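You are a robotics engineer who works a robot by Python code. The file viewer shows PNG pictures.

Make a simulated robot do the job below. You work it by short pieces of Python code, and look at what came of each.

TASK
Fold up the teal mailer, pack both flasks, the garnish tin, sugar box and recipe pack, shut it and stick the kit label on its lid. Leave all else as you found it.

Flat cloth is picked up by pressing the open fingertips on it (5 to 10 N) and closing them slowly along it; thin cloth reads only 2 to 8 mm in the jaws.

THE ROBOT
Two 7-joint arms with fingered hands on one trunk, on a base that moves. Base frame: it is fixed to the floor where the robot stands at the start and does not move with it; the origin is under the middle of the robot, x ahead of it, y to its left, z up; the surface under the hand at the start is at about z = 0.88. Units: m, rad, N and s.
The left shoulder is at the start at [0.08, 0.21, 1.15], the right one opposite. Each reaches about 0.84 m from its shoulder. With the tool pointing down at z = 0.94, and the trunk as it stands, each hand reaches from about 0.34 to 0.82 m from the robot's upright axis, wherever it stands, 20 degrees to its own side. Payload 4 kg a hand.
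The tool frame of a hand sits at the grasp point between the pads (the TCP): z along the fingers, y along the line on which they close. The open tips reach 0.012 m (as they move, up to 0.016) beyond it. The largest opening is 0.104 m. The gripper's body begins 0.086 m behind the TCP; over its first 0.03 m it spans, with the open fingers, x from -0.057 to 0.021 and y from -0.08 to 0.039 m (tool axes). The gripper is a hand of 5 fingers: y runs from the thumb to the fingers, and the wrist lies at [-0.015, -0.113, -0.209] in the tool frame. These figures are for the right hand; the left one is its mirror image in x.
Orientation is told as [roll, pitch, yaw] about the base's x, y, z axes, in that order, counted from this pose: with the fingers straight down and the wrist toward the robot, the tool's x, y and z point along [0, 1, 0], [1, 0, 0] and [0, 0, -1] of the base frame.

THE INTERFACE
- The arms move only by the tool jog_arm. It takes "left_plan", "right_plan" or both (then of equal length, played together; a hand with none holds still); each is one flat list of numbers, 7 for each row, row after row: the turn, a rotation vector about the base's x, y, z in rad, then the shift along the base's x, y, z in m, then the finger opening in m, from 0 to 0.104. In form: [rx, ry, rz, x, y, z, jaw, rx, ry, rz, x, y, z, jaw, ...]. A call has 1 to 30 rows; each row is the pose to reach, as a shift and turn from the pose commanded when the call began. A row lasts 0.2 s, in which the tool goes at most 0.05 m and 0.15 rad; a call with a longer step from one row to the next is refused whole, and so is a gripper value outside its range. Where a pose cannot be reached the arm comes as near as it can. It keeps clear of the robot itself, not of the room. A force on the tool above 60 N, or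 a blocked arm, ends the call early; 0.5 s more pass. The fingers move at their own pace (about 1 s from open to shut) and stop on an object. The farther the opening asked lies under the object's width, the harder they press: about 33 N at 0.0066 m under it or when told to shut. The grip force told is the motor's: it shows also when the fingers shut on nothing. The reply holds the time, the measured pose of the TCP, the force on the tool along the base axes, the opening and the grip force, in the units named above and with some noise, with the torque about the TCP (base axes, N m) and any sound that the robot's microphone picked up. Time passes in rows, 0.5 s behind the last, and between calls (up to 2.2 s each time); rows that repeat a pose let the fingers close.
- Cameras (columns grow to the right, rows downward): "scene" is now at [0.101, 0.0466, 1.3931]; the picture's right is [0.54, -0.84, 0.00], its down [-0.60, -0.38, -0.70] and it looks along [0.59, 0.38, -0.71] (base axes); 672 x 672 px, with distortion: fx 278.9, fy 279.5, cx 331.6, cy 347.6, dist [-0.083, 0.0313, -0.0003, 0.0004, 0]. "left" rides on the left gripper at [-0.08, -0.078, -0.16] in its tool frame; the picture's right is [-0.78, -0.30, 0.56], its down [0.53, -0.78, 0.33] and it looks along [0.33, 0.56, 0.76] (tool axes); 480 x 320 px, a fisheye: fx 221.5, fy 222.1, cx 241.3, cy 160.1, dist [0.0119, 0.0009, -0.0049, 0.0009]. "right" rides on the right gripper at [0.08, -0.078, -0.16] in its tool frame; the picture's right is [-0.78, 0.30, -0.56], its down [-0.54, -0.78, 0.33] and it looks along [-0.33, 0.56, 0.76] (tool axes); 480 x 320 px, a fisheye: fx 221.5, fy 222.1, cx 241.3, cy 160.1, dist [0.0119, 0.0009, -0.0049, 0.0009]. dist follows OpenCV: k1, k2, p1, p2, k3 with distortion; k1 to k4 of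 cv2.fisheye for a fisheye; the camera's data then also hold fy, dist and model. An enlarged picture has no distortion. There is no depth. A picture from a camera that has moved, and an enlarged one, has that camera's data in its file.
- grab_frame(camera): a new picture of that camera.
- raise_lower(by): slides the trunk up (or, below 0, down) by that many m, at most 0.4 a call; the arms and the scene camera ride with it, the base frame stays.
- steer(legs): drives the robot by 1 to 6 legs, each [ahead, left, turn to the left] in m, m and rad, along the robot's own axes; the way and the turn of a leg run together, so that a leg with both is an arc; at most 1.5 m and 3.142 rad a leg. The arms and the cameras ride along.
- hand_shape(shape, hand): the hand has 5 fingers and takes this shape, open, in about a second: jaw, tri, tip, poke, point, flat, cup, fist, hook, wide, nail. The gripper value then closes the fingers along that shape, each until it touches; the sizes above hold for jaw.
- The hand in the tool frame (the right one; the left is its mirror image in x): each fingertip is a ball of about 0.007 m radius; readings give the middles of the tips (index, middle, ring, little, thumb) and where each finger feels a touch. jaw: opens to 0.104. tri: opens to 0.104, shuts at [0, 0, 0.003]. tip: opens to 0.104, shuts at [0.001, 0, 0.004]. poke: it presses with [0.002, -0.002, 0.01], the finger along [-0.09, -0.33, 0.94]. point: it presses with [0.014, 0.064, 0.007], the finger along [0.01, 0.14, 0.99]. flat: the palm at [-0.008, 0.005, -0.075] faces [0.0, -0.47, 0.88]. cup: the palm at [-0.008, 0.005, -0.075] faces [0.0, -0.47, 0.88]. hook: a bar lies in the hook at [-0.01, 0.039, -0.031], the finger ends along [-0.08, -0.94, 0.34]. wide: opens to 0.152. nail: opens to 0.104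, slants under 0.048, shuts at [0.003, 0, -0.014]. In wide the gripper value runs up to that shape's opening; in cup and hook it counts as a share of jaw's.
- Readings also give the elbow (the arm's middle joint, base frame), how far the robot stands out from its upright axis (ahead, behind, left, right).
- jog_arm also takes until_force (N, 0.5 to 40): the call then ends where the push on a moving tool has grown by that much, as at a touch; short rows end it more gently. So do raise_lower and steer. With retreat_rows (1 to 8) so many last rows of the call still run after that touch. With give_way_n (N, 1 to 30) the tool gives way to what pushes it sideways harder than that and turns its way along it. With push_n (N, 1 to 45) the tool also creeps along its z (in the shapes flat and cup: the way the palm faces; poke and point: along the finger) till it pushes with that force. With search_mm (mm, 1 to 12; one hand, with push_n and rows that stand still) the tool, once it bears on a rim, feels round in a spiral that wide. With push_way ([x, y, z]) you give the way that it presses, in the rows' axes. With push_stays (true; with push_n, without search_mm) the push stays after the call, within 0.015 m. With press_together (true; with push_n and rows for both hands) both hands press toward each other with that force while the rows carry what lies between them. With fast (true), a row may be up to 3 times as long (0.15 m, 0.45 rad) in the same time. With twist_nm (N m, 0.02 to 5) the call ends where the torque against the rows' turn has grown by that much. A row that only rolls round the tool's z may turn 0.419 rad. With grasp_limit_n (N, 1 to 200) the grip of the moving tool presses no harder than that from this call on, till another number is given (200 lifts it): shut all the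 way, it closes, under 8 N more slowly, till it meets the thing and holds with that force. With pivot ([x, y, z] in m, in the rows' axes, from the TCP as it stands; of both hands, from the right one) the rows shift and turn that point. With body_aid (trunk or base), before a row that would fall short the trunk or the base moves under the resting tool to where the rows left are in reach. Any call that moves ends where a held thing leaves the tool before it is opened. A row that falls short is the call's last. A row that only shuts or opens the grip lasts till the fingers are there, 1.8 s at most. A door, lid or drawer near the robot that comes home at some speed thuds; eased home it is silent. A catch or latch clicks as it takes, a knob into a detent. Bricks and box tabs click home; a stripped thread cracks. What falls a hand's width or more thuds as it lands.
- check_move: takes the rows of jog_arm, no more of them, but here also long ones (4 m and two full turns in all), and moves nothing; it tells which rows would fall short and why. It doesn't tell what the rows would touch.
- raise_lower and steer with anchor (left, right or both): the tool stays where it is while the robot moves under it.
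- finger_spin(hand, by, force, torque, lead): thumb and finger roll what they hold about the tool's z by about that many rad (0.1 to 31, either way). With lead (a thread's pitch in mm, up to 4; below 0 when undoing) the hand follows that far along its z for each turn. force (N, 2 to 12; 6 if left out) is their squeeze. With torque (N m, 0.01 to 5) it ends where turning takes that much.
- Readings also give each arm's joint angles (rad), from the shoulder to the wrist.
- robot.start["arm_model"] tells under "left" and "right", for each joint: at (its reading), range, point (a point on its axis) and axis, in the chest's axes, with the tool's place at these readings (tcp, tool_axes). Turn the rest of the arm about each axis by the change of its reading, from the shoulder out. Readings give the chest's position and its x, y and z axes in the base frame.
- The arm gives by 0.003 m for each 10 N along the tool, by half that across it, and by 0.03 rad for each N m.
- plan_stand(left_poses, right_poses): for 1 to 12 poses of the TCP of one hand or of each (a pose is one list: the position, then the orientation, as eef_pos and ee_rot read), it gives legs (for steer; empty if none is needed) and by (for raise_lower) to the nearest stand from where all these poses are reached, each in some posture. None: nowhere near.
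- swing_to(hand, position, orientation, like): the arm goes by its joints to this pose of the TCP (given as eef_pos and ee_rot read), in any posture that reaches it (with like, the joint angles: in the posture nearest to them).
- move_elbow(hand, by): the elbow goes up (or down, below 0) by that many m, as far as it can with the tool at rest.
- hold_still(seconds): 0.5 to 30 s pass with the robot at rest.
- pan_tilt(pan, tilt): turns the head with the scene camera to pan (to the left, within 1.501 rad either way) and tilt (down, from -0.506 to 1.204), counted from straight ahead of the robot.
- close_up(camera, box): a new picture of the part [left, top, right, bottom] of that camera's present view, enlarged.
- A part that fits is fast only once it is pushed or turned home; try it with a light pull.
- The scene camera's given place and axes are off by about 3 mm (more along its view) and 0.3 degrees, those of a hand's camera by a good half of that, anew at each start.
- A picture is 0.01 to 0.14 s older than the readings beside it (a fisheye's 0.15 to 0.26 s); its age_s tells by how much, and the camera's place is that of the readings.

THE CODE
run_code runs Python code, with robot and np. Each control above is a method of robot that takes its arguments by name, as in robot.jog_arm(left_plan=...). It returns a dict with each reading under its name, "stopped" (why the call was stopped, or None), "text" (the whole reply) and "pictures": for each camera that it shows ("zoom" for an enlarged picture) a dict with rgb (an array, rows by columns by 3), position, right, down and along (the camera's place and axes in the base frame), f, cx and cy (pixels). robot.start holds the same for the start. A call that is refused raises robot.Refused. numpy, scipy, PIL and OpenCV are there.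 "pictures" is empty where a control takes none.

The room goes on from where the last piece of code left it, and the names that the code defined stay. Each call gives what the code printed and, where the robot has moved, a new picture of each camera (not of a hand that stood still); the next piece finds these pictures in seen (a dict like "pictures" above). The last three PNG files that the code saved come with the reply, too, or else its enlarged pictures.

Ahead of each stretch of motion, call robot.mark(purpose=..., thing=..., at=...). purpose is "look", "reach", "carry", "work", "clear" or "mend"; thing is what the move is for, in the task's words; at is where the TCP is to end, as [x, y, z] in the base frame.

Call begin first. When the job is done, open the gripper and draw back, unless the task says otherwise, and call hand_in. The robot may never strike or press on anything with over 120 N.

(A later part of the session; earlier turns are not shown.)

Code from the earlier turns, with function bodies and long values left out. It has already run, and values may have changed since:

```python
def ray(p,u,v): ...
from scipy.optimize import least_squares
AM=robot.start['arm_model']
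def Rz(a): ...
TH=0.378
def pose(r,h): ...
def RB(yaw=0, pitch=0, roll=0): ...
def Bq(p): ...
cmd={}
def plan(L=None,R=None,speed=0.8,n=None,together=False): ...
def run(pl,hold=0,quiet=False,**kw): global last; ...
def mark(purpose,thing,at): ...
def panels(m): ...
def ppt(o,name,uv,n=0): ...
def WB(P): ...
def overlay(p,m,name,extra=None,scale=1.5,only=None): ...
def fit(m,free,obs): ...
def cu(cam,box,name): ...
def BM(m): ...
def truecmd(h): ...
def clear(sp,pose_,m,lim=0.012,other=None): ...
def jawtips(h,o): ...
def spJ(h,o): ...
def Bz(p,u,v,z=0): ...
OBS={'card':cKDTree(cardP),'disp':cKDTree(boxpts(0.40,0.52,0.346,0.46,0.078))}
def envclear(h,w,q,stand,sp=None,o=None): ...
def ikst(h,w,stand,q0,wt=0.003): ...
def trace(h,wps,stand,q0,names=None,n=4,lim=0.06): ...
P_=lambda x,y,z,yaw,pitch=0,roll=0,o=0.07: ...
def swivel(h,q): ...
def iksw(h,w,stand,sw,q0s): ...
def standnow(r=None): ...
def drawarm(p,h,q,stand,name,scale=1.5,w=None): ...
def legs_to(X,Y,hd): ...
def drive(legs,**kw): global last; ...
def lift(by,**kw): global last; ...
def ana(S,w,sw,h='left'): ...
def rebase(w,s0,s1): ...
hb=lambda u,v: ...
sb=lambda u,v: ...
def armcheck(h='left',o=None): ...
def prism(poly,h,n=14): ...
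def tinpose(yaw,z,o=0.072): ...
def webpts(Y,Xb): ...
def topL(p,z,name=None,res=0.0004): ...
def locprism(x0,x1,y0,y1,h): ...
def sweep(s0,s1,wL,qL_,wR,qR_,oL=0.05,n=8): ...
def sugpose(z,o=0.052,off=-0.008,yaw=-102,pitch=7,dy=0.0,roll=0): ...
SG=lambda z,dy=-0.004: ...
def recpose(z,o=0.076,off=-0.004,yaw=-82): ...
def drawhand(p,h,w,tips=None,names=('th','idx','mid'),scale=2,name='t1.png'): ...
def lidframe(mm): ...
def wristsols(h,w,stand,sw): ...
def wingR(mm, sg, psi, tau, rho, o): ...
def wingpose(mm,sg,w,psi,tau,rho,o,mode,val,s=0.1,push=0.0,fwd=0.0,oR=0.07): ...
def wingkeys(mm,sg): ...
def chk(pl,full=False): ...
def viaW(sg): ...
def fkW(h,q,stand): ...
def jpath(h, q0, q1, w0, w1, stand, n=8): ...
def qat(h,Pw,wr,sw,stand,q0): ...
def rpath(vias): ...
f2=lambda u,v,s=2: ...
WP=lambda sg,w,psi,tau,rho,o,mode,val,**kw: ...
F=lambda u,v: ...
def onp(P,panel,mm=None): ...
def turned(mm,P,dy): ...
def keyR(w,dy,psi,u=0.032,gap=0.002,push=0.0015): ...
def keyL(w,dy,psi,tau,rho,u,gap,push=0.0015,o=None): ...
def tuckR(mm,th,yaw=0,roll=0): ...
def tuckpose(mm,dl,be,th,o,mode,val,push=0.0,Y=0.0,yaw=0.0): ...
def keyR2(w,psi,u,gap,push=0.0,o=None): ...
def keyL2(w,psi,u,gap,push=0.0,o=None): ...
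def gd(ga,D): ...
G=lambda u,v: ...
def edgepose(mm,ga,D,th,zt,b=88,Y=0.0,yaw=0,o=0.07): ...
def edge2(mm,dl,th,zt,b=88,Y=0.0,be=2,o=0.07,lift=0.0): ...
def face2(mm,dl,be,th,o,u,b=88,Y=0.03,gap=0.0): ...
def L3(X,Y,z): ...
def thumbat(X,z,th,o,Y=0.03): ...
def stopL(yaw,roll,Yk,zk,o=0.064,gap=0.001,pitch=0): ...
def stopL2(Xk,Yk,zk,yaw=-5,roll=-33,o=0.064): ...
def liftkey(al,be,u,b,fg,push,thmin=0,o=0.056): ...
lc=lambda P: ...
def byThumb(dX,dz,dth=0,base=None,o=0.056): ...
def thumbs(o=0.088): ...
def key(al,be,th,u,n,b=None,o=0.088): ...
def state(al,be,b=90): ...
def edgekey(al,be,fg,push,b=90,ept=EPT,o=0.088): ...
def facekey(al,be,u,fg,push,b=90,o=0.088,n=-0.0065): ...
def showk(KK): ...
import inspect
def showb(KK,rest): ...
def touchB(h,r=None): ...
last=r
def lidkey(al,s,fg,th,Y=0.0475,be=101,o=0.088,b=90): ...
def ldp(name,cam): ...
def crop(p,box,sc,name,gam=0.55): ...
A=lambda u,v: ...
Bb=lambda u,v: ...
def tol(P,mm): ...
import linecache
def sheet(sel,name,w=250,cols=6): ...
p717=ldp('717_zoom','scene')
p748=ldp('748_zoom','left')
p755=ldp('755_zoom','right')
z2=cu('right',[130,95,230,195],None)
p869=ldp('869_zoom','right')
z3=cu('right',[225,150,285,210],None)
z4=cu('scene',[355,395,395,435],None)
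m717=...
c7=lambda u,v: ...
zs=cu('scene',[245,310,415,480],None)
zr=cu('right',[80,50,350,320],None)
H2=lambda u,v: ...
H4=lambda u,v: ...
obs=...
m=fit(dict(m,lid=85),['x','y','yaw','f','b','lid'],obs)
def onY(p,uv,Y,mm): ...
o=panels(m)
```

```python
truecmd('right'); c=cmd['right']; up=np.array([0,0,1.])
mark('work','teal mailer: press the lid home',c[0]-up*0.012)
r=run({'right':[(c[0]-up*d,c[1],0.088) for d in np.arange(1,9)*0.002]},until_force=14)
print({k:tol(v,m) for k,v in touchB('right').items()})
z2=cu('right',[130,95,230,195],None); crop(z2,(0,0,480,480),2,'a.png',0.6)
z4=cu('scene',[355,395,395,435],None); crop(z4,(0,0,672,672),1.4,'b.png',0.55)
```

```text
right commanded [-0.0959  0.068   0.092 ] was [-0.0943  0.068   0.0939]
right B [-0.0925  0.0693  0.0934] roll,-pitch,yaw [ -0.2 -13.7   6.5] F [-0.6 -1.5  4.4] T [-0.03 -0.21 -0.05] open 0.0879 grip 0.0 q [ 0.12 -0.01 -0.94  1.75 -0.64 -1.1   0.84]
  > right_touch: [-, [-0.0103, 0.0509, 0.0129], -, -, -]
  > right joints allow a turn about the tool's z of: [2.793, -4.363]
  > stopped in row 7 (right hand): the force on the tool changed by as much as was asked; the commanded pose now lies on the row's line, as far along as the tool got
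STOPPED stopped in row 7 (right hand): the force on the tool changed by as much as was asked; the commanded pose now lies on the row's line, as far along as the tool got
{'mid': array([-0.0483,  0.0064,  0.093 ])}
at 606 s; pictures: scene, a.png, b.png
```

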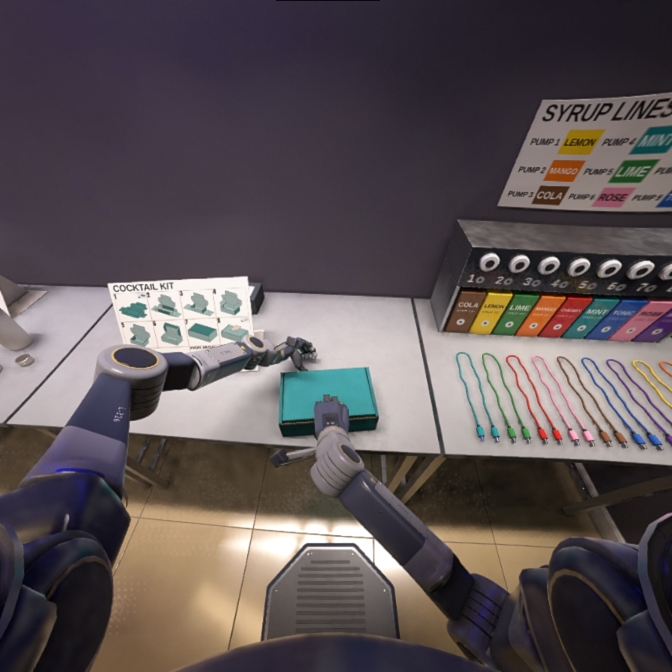

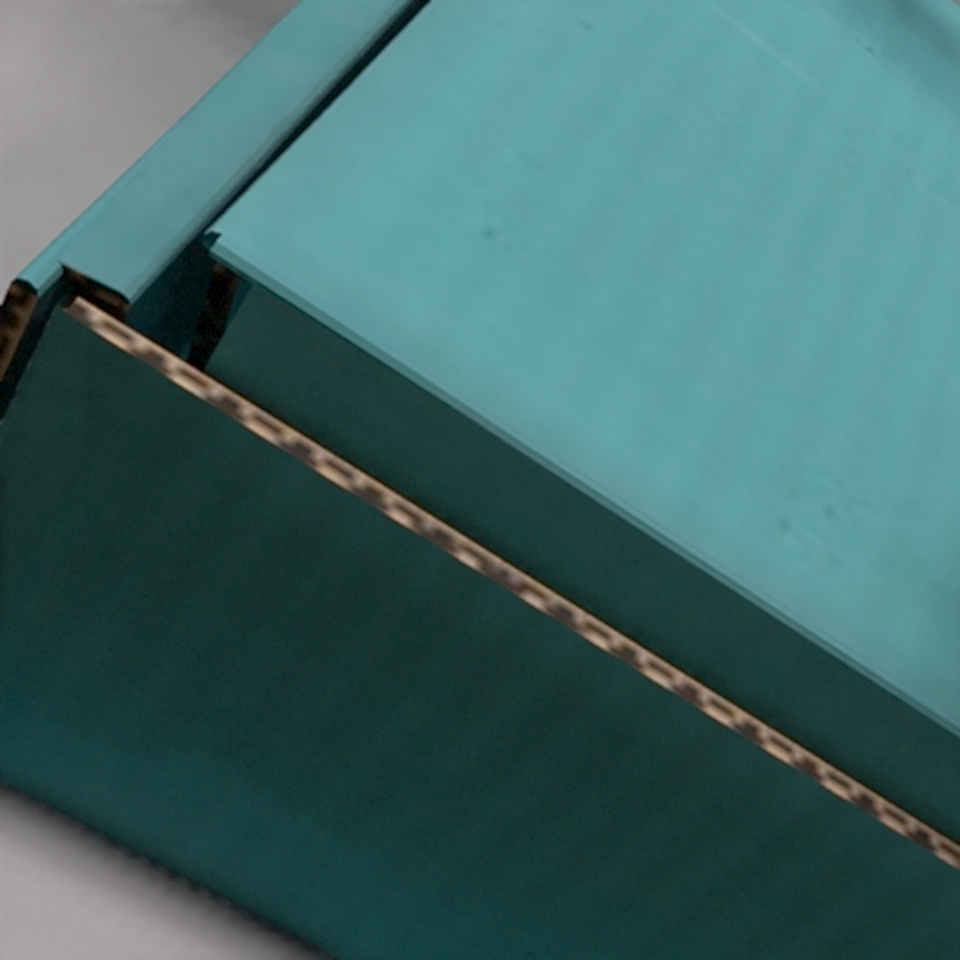

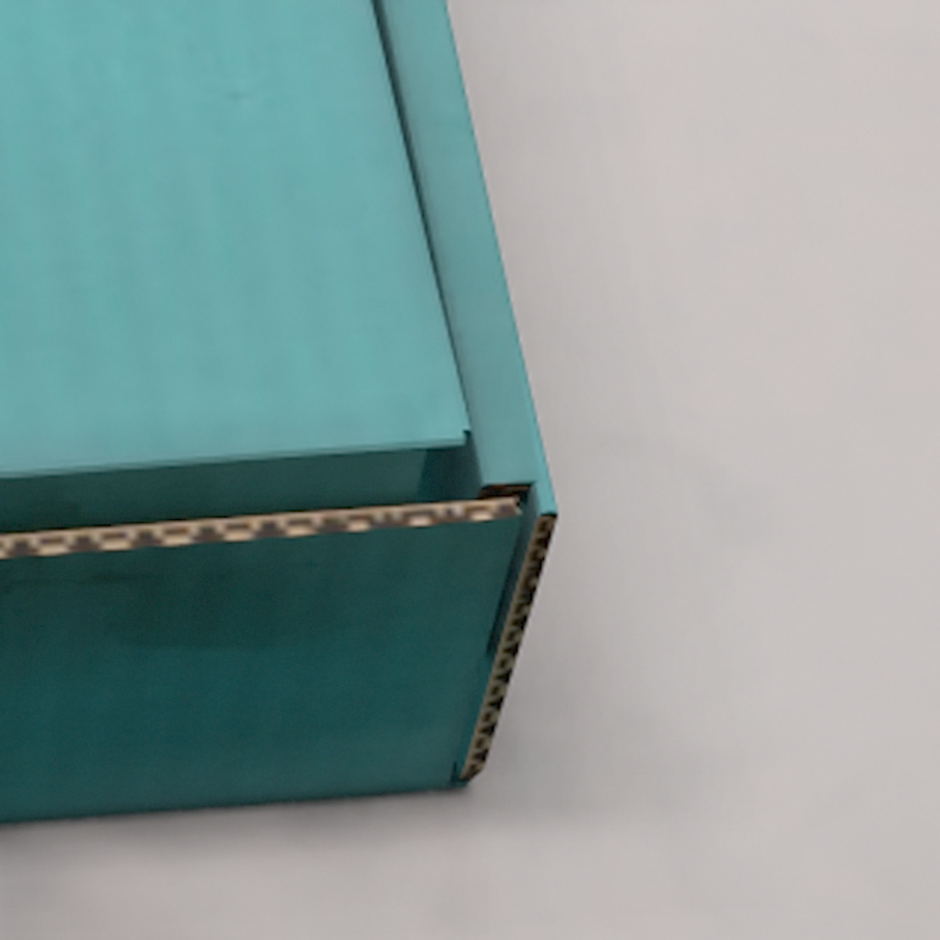

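```python
truecmd('right')
m=dict(m,x=0.0098,y=0.0645,yaw=6.4,f=91,b=90.3,lid=85,tuck=94)
def sidekey(Y,z,roll=18,X=-0.008,yaw=-3.3,pitch=12,o=0.088):
    R=RB(m['yaw']+yaw,pitch,roll); RBm=Rz(-TH)@R; t=jawtips('right',o); mid=(t[0]+t[4])/2
    return (WB(L3(X,Y,z)-RBm@mid),R,o)
for roll in (18,-18):
    w=sidekey(-0.138,0.04,roll); T=Bq(w[0]+jawtips('right',0.088)@w[1].T)
    print(roll,[tol(t,m) for t in T[[0,1,4]]],'wrist',tol(Bq(w[0]+w[1]@[-0.015,-0.113,-0.209]),m),clear(spJ('right',0.088),w[:2],m))
c_,s_=np.cos(np.radians(m['yaw'])),np.sin(np.radians(m['yaw']))
for d in (0,0.02,0.04,0.06):
    mm=dict(m,x=m['x']-s_*d,y=m['y']+c_*d); print(d,clear(spJ('left',0.064),cmd['left'],mm,lim=0.03))
```

```text
right commanded [-0.0936  0.0686  0.0901] was [-0.0925  0.0693  0.0934]
18 [array([ 0.0424, -0.1379,  0.0511]), array([ 0.0427, -0.1538,  0.0452]), array([-0.0584, -0.1381,  0.0289])] wrist [-0.1632 -0.2117  0.2081] eFR:thT 3 eBR:idxT 2 sR:idxT 0 iR:idxT 8
-18 [array([ 0.0427, -0.1382,  0.0493]), array([ 0.0409, -0.1546,  0.0537]), array([-0.0587, -0.1378,  0.0307])] wrist [-0.158  -0.081   0.2189] f:thenar 9 eFR:th -10 eBR:idx -8 sR:th -10 iR:th -10 lid:thenar -16 tuck:thenar 4 wR:thenar -16
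0 b:thT 7 lid:thenar 14 wL:thenar 30 TABLE:ringT 22
0.02 b:thT 7 lid:thenar 14 TABLE:ringT 22
0.04 b:thT 7 lid:thenar 14 TABLE:ringT 22
0.06 b:thT 7 lid:thenar 14 TABLE:ringT 22
at 606 s; pictures: scene
```

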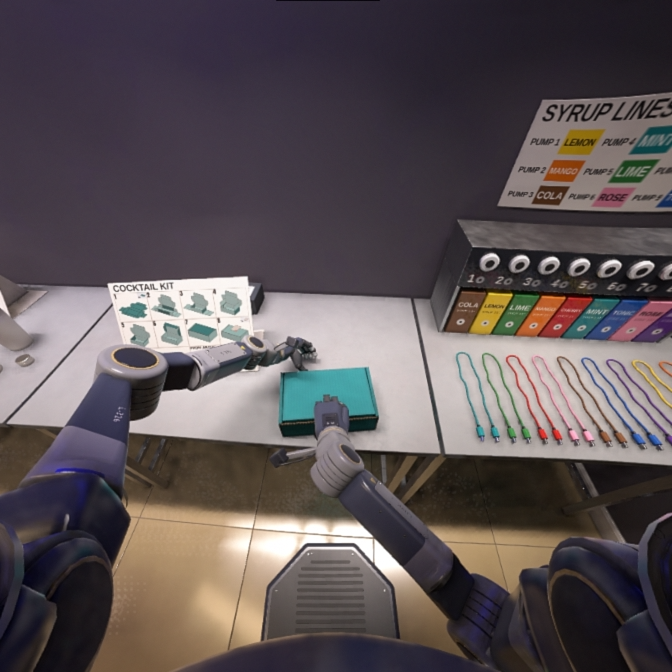

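```python
c=cmd['right']
w0=(c[0]+up*0.018,tuckR(m,12,0),0.088)
w1=sidekey(-0.09,0.125,10,X=-0.06); w2=sidekey(-0.19,0.095,18,X=-0.02); w3=sidekey(-0.226,0.04)
pl=plan(R=[w0,w1,w2,w3],speed=0.8)
stroke=[sidekey(Y,0.04) for Y in (-0.201,-0.152,-0.103,-0.103)]
print(len(pl['right']))
for w in pl['right'][::1]+stroke[:2]: print(Bq(w[0]).round(3),clear(spJ('right',0.088),w[:2],m,other=(spJ('left',0.064),cmd['left'])))
print(chk({'right':pl['right']+stroke}))
```

```text
10
[-0.094  0.069  0.108] lid:midT 11
[-0.088  0.057  0.117] 
[-0.069  0.021  0.124] 
[-0.047 -0.021  0.127] 
[-0.029 -0.054  0.126] 
[-0.011 -0.088  0.117] 
[ 0.006 -0.118  0.104] 
[ 0.017 -0.142  0.085] 
[ 0.024 -0.158  0.058] 
[ 0.027 -0.165  0.042] 
[ 0.025 -0.14   0.042] 
[ 0.019 -0.091  0.042] 
every row is in reach
at 606 s; pictures: scene
```

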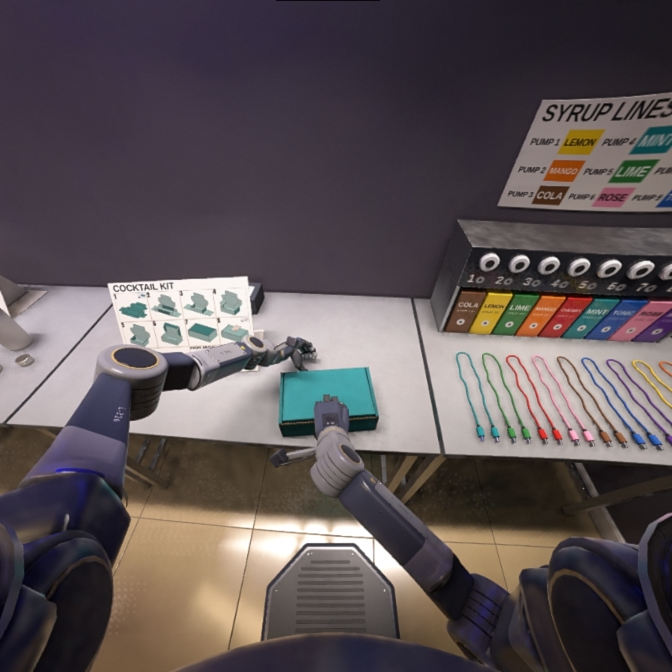

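```python
mark('mend','teal mailer: nudge it so the lemon flask clears the lid wing',w3[0])
r=run(plan(R=[w0,w1,w2,w3],n=12))
zs=cu('scene',[245,310,415,480],None); overlay(zs,m,'a.png',only=['f','b','lid'])
```

```text
right B [ 0.0278 -0.1644  0.0438] roll,-pitch,yaw [ 18.2 -11.3   3.6] F [-0.2 -0.3 -0.7] T [ 0.01 -0.   -0.03] open 0.0879 grip 0.0 q [ 0.6   0.14 -0.35  1.41  0.68 -0.85 -0.46]
  > right joints allow a turn about the tool's z of: [3.316, -2.618]
at 610 s; pictures: scene, right, a.png
```

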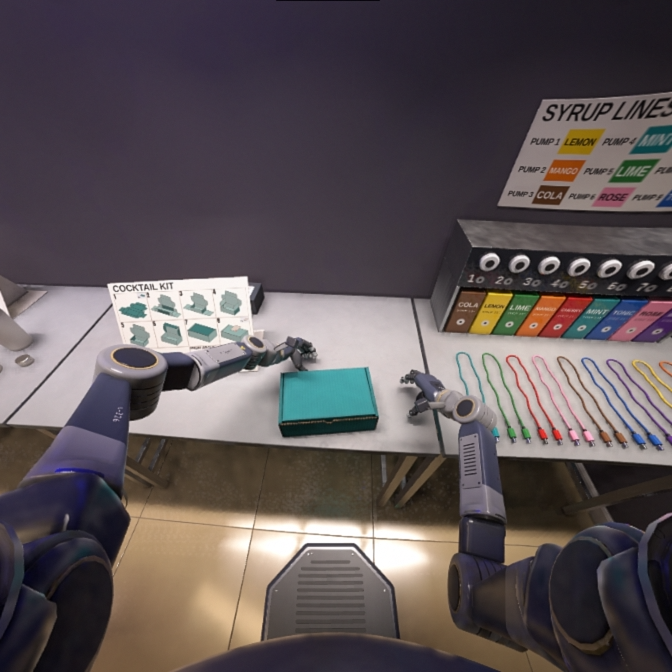

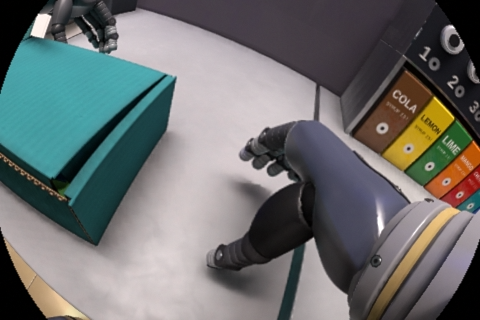

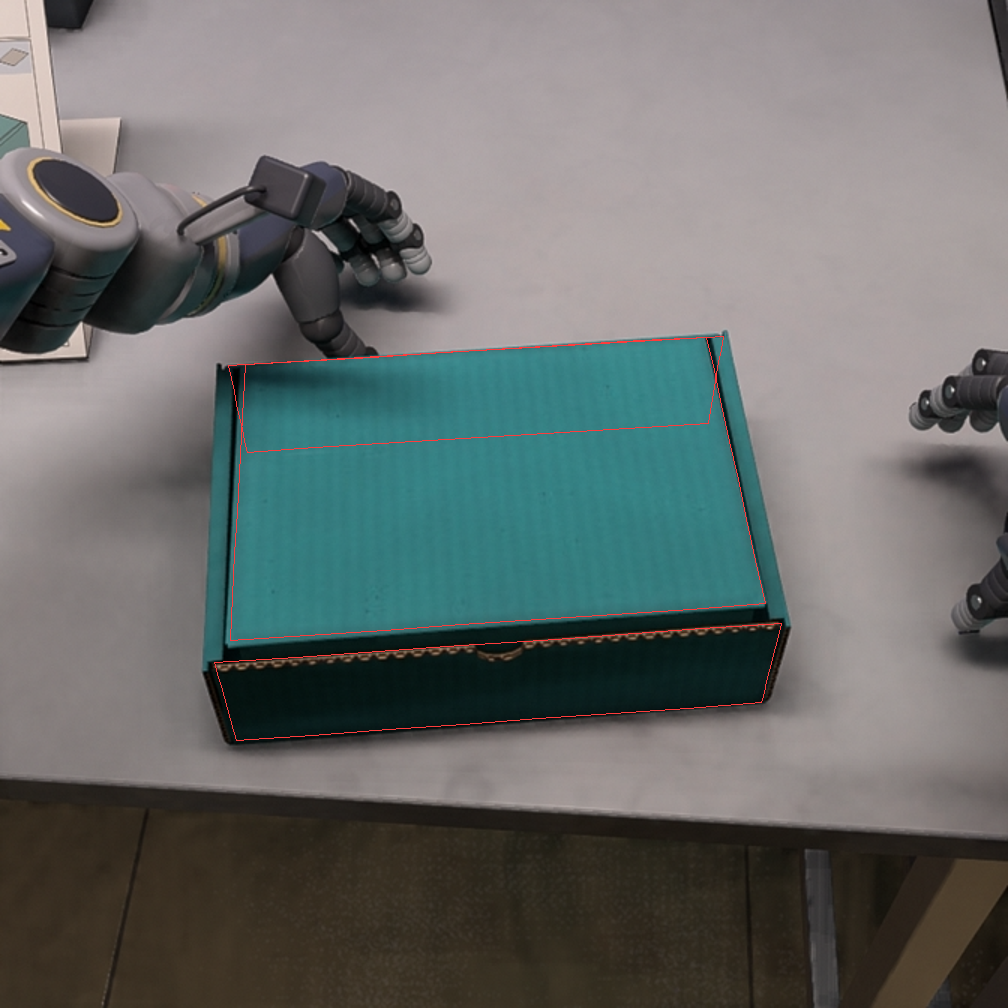

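```python
z2=cu('right',[35,155,95,215],None); crop(z2,(0,0,480,480),2,'a.png',0.5)
z3=cu('right',[0,60,190,250],None); crop(z3,(0,0,480,480),2,'b.png',0.55); overlay(z3,m,'c.png',scale=2,only=['wR','tuck','lid','f'])
```

```text
at 610 s; pictures: a.png, b.png, c.png
```

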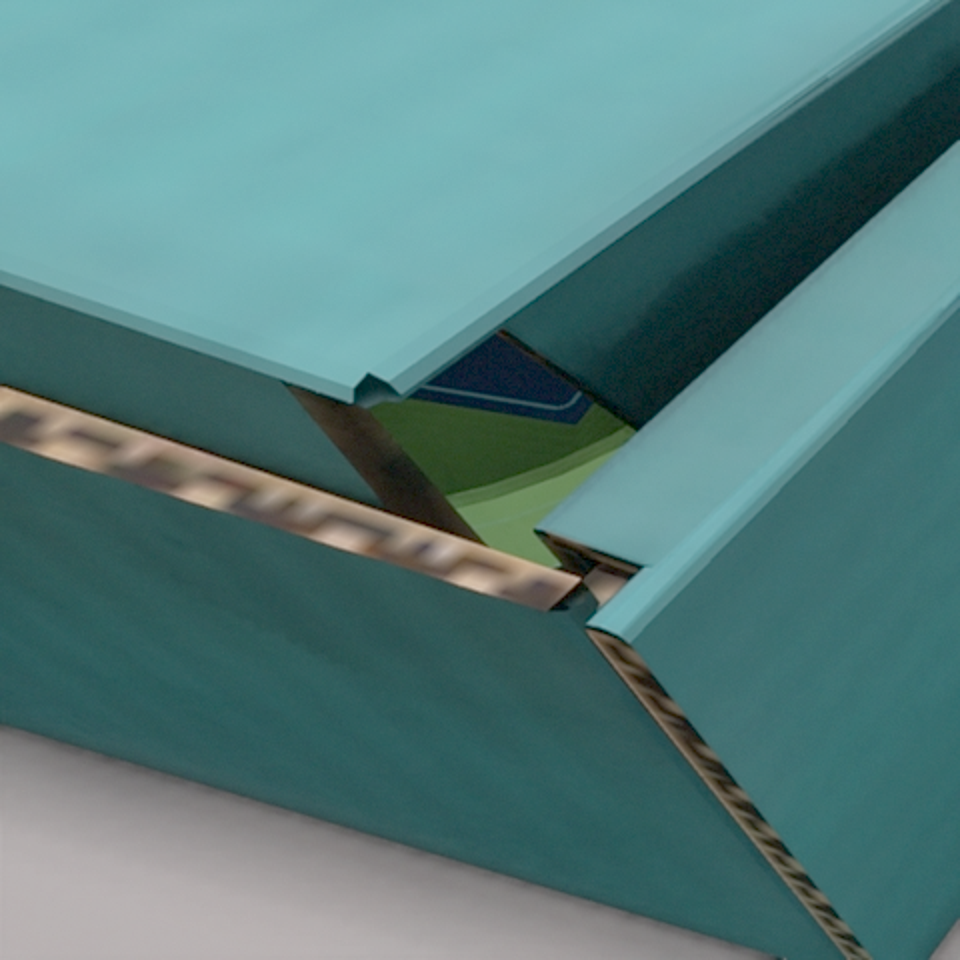

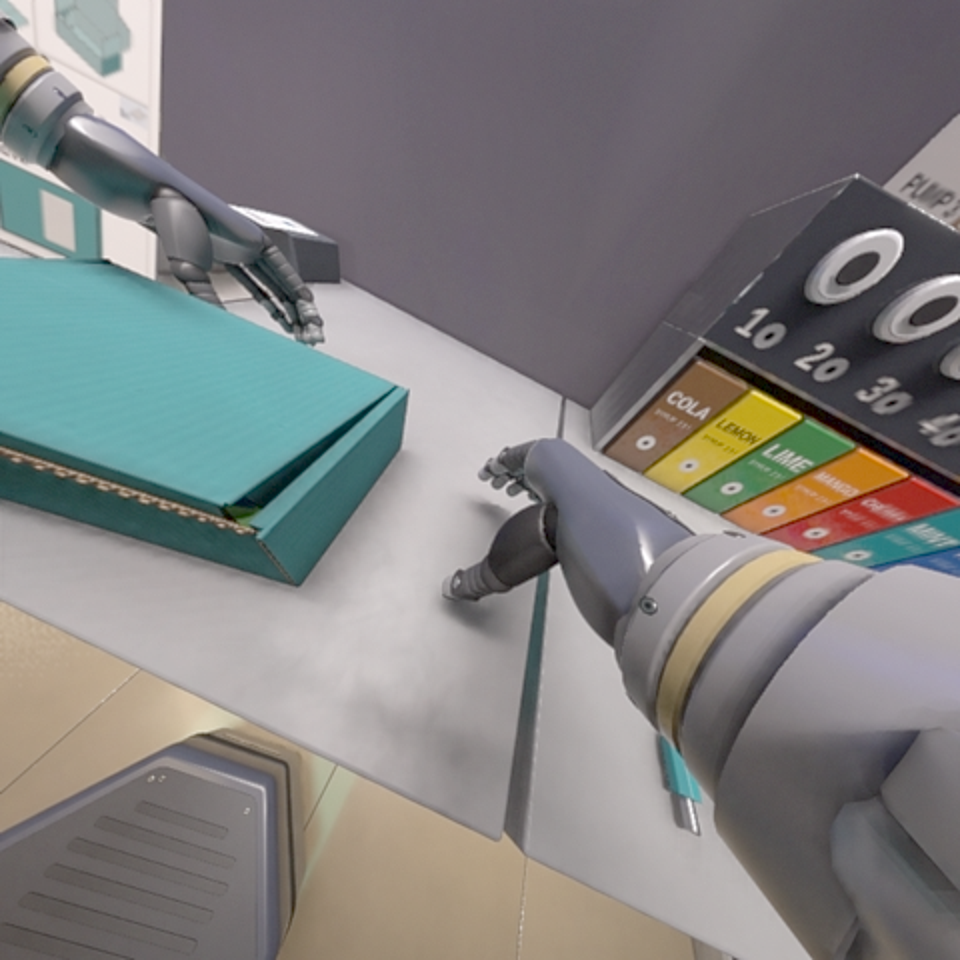

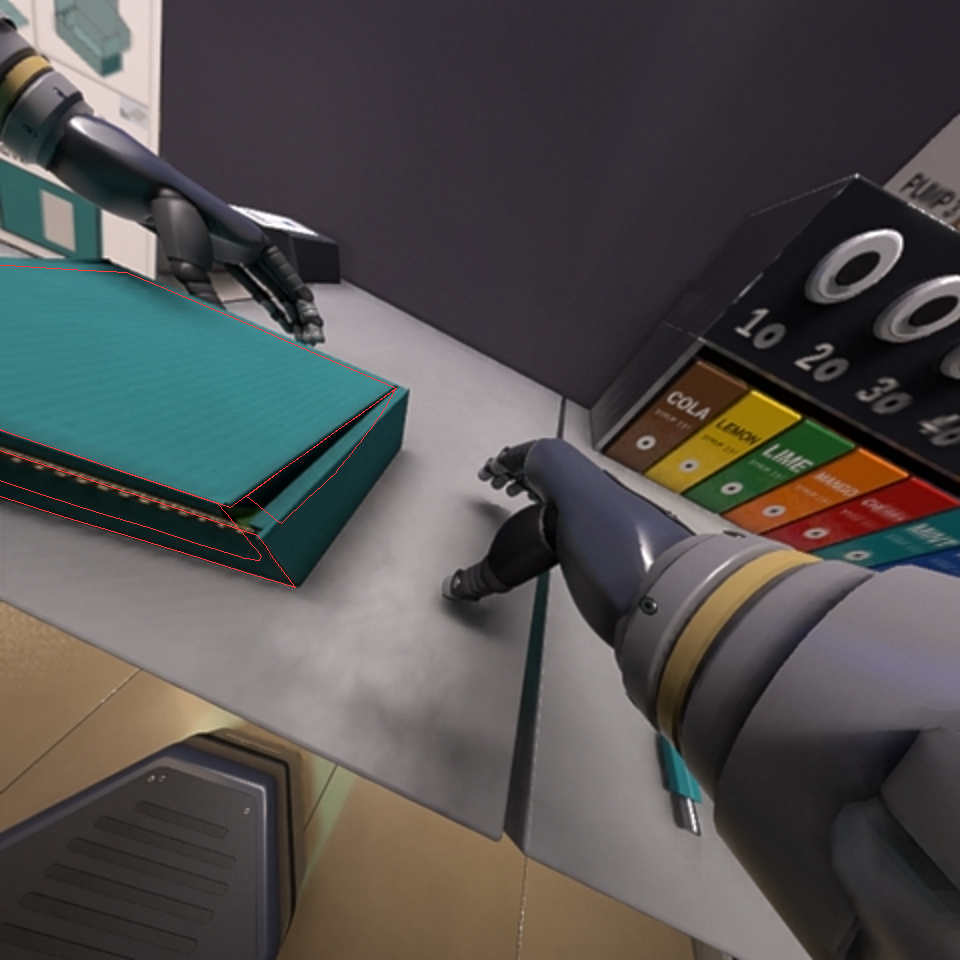

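```python
print('tin label corner',tol(Bz(z2,*H2(578,422),0.0216),m),'rim',tol(Bz(z2,*H2(540,470),0.0216),m))
mark('mend','teal mailer: nudge it so the lemon flask clears the lid wing',stroke[-1][0])
r=run({'right':stroke})
zs=cu('scene',[235,310,405,480],None); overlay(zs,m,'a.png',only=['f','b','lid'])
zr=cu('right',[100,60,300,260],'b.png')
```

```text
tin label corner [-0.0462 -0.0742  0.0216] rim [-0.0517 -0.0754  0.0216]
right B [ 0.0138 -0.0426  0.041 ] roll,-pitch,yaw [ 18.2 -11.3   3.6] F [ 0.1  0.2 -0.5] T [ 0.01 -0.    0.04] open 0.0874 grip 0.0 q [ 0.36  0.06 -0.48  1.49  0.32 -0.68  0.03]
  > right joints allow a turn about the tool's z of: [2.967, -3.142]
at 612 s; pictures: scene, right, a.png, b.png
```

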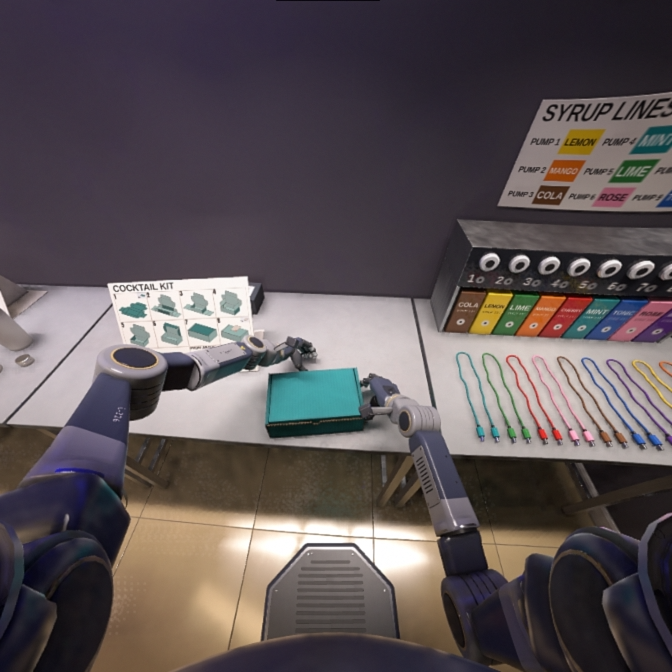

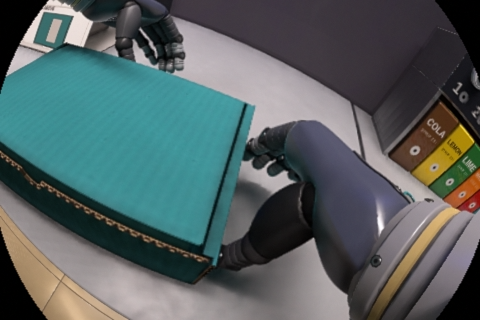

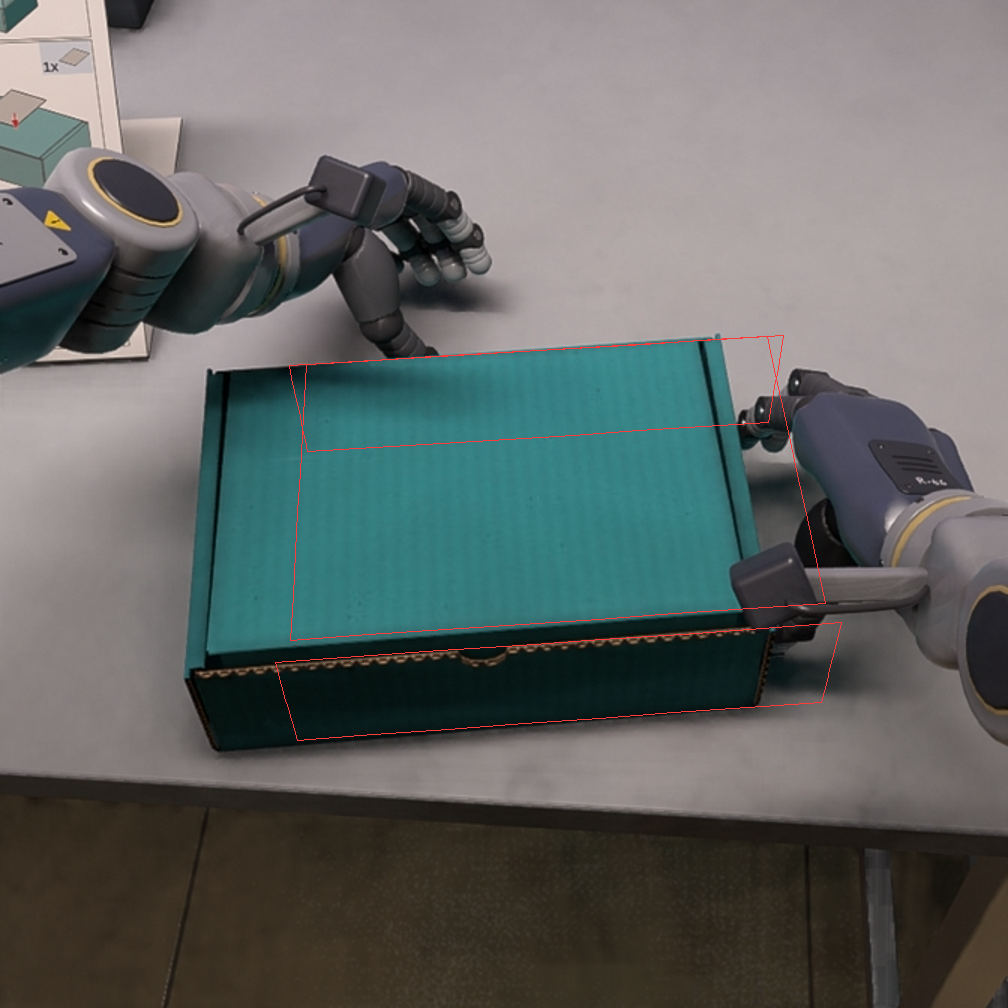

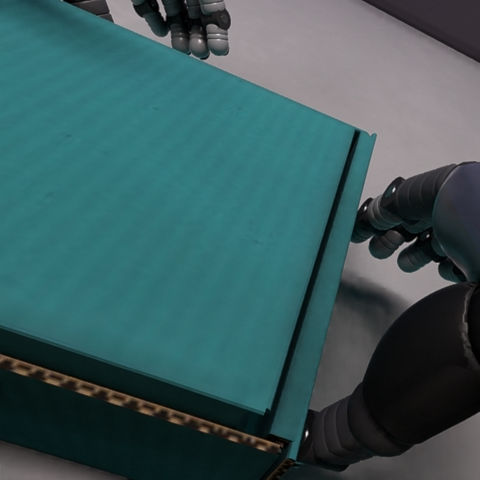

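```python
obs=[(zs,'lid',1,F(209,655)),(zs,'f',2,F(192,673)),(zs,'f',3,F(216,749)),(zs,'f',0,F(757,705)),(zs,'b',1,F(213,373)),(zs,'b',2,F(715,338)),(zr,'lid',2,np.array([267,412.])),(zr,'f',1,np.array([281,447.])),(zr,'b',2,np.array([372,137.]))]
m_old=dict(m)
m=fit(dict(m,y=0.1),['x','y','yaw','lid'],obs)
c=cmd['right']
w0=sidekey(-0.152,0.075,14); w1=sidekey(-0.125,0.122,8,X=-0.04)
K0=[lidkey(5,0.125,0.016,11,Y=-0.03,be=94),lidkey(5,0.135,0.004,11,Y=0.0,be=94)]
K1=[lidkey(al,0.135,0.0,11,Y=0.0,be=92) for al in (3,0,-4)]
pl=plan(R=[w0,w1]+[k[0] for k in K0],speed=0.7)
for w in pl['right']: print(Bq(w[0]).round(3),clear(spJ('right',0.088),w[:2],m,other=(spJ('left',0.064),cmd['left'])))
print(chk(pl))
```

```text
{'x': 0.0049, 'y': 0.0981, 'yaw': 7.0605, 'lid': 85.3091} res [ 2.9 -2.   4.2  0.1  6.9  1.  -2.4  1.   3.8  0.5  0.5  0.9 -3.5 -1.3 -0.   0.6 -4.2 -2.2]
[ 0.016 -0.052  0.057] eFR:thT 11 eBR:idxT 11 sR:thT 9
[ 0.015 -0.057  0.084] 
[-0.004 -0.045  0.115] 
[-0.025 -0.029  0.124] 
[-0.044 -0.004  0.122] 
[-0.062  0.026  0.117] 
[-0.079  0.058  0.112] 
[-0.093  0.083  0.104] lid:midT 8
[-0.099  0.096  0.098] lid:midT 2
every row is in reach
at 612 s; pictures: scene
```

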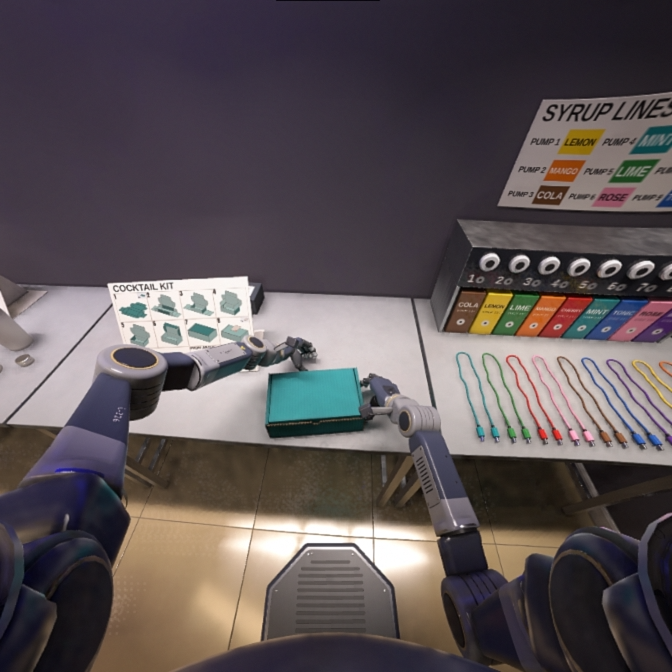

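```python
mark('work','teal mailer: press the lid home',K1[1][0][0])
r=run(plan(R=[w0,w1]+[k[0] for k in K0],n=11),quiet=True)
r=run(plan(R=[k[0] for k in K1],n=8),until_force=10)
print({k:tol(v,m) for k,v in touchB('right').items()})
z2=cu('right',[130,95,230,195],None); crop(z2,(0,0,480,480),2,'a.png',0.6)
zs=cu('scene',[235,310,405,480],'b.png')
```

```text
right B [-0.1003  0.096   0.0775] roll,-pitch,yaw [  0.2 -11.3   7.2] F [-1.3 -1.   8.5] T [-0.02 -0.45  0.02] open 0.0865 grip 0.1 q [-0.02  0.09 -0.92  1.66 -0.59 -1.17  0.95]
  > right_touch: [-, [-0.0096, 0.0519, 0.0125], -, -, -]
  > right joints allow a turn about the tool's z of: [2.618, -4.189]
{'mid': array([-0.0513,  0.0014,  0.0754])}
at 616 s; pictures: scene, right, a.png, b.png
```

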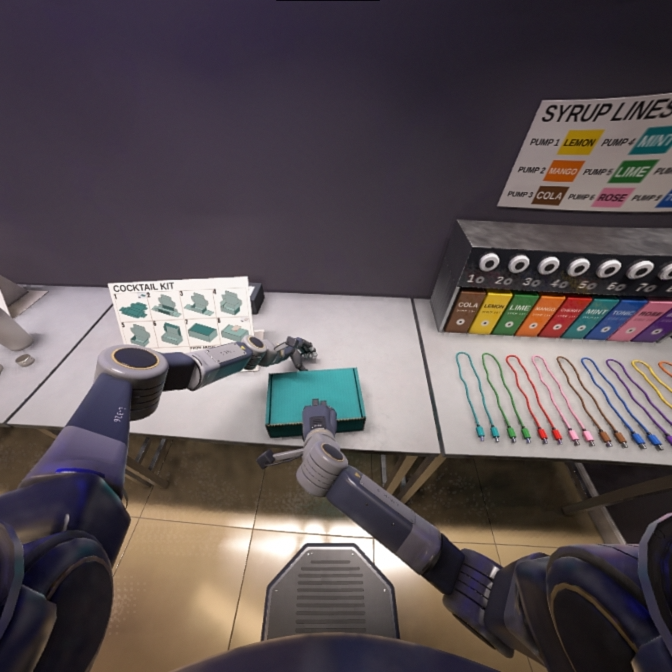

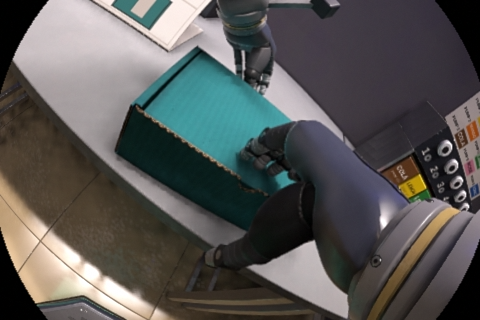

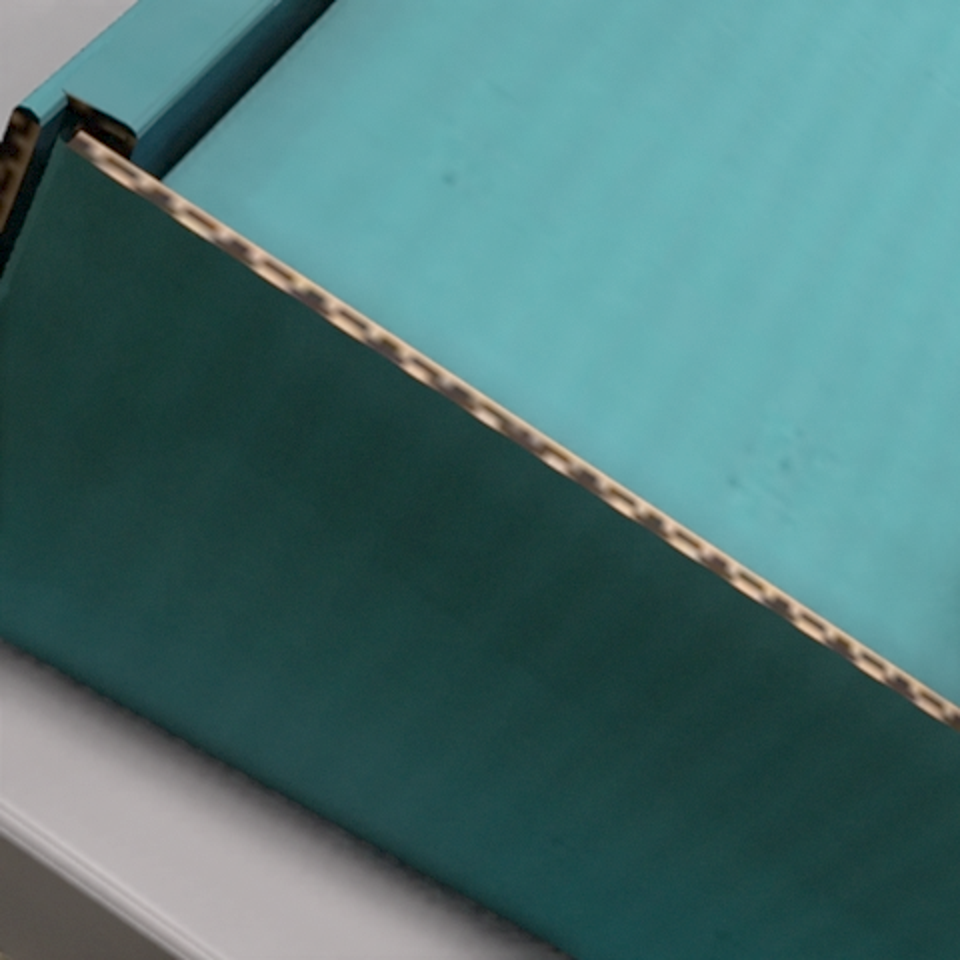

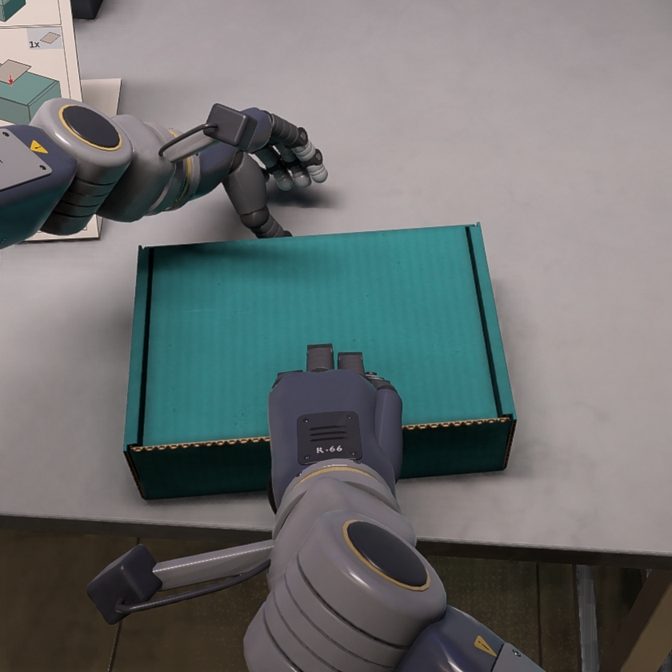

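```python
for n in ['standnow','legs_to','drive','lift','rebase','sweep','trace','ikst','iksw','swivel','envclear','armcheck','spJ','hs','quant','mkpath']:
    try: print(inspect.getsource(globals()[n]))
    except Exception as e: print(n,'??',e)
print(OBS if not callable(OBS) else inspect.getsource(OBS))
print(AM['right']['range']); print(standnow()); print(last['text'])
```

```text
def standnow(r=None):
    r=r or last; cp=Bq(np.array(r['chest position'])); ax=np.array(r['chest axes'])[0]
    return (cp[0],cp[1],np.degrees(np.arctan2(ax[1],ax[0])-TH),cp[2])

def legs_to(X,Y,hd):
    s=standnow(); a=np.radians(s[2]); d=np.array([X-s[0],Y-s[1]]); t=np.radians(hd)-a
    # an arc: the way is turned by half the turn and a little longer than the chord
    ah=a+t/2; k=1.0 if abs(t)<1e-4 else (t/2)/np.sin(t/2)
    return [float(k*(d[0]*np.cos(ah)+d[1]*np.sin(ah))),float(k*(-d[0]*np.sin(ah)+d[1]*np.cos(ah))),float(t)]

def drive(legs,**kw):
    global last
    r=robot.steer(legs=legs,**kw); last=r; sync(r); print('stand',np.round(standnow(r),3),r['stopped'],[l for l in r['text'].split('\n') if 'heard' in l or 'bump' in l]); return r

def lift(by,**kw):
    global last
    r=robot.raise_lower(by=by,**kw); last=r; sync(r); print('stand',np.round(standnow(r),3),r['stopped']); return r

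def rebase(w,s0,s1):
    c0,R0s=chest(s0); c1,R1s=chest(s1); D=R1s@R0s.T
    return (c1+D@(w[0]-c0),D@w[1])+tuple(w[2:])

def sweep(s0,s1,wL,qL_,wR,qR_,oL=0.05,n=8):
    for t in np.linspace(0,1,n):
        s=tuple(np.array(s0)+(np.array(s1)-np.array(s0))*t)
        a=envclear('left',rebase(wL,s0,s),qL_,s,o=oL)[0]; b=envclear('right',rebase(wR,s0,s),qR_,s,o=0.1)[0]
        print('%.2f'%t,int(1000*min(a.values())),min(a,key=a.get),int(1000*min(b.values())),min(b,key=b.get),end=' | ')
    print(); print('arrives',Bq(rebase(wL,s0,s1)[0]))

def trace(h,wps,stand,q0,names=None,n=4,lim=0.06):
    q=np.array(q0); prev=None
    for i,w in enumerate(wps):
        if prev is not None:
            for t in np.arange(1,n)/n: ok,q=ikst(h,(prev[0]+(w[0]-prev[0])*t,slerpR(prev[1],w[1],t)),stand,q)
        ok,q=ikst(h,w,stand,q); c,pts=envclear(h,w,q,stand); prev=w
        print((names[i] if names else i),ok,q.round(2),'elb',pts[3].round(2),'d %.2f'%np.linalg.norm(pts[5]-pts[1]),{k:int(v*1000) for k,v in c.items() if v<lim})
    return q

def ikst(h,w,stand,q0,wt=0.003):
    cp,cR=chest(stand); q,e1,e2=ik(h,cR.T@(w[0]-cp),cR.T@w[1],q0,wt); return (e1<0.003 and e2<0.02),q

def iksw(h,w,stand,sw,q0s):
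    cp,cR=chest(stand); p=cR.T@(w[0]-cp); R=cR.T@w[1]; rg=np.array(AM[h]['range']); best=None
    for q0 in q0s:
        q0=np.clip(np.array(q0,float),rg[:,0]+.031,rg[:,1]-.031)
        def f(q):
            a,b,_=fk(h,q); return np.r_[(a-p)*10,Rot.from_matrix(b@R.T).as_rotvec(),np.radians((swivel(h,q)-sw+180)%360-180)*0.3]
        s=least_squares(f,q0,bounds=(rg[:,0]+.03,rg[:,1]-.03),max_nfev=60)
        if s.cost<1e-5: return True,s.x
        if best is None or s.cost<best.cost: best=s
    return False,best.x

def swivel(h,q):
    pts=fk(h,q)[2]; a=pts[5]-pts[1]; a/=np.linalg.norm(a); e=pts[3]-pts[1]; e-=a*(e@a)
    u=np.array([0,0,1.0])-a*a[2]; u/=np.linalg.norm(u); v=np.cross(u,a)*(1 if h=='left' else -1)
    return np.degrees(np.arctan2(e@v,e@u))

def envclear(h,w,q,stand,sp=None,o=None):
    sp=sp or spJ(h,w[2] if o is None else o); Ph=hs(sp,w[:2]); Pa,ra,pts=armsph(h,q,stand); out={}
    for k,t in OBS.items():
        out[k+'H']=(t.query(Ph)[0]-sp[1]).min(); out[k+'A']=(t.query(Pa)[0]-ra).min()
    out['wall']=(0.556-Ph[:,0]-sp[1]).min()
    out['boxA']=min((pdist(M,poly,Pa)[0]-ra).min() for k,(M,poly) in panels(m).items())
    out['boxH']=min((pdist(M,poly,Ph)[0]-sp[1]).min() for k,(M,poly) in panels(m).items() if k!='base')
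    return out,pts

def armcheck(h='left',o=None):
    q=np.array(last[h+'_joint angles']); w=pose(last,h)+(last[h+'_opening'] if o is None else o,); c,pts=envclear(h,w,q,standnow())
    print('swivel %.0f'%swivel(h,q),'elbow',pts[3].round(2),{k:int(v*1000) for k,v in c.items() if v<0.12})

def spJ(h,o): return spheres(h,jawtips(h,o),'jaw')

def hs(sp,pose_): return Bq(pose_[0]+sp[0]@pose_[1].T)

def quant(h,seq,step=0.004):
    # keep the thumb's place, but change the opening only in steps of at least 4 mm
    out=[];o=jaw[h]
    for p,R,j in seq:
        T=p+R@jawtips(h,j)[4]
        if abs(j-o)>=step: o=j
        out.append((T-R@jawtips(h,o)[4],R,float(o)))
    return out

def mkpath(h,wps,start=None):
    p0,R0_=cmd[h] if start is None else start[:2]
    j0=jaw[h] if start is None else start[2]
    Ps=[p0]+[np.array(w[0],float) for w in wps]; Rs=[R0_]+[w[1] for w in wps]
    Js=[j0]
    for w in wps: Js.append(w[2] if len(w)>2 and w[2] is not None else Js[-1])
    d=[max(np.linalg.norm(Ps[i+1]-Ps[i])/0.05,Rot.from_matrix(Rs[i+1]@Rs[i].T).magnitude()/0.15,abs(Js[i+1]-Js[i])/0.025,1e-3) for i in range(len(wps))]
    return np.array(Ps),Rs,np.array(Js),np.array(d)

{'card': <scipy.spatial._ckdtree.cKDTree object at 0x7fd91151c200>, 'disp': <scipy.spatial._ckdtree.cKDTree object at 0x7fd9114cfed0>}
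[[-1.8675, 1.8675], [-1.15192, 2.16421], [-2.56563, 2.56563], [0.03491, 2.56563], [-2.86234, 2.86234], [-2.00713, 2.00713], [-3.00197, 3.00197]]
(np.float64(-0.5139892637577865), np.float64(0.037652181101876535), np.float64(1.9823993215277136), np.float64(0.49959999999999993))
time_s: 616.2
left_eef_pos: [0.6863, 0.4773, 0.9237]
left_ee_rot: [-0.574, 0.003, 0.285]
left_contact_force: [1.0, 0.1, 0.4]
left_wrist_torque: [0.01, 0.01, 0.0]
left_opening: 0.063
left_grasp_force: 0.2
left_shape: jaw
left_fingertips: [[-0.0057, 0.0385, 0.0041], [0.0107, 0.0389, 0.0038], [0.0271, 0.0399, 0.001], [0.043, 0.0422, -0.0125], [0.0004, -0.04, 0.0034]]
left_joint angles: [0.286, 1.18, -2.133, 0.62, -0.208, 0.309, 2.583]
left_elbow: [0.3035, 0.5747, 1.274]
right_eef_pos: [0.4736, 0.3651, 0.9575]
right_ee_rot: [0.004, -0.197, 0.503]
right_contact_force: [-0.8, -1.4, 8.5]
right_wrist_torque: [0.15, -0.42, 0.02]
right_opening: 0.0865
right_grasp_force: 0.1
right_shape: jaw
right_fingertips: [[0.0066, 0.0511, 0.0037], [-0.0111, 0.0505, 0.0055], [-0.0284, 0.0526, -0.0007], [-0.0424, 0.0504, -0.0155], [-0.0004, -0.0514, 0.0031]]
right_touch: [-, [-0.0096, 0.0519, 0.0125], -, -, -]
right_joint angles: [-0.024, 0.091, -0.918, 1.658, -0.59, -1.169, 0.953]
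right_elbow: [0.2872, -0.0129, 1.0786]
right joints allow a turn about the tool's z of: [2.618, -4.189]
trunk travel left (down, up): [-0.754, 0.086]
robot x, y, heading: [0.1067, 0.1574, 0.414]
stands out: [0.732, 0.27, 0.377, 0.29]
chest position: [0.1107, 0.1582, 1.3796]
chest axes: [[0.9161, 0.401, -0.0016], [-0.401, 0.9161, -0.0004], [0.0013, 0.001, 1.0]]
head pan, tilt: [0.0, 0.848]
at 616 s; pictures: none, as the robot has not moved
```

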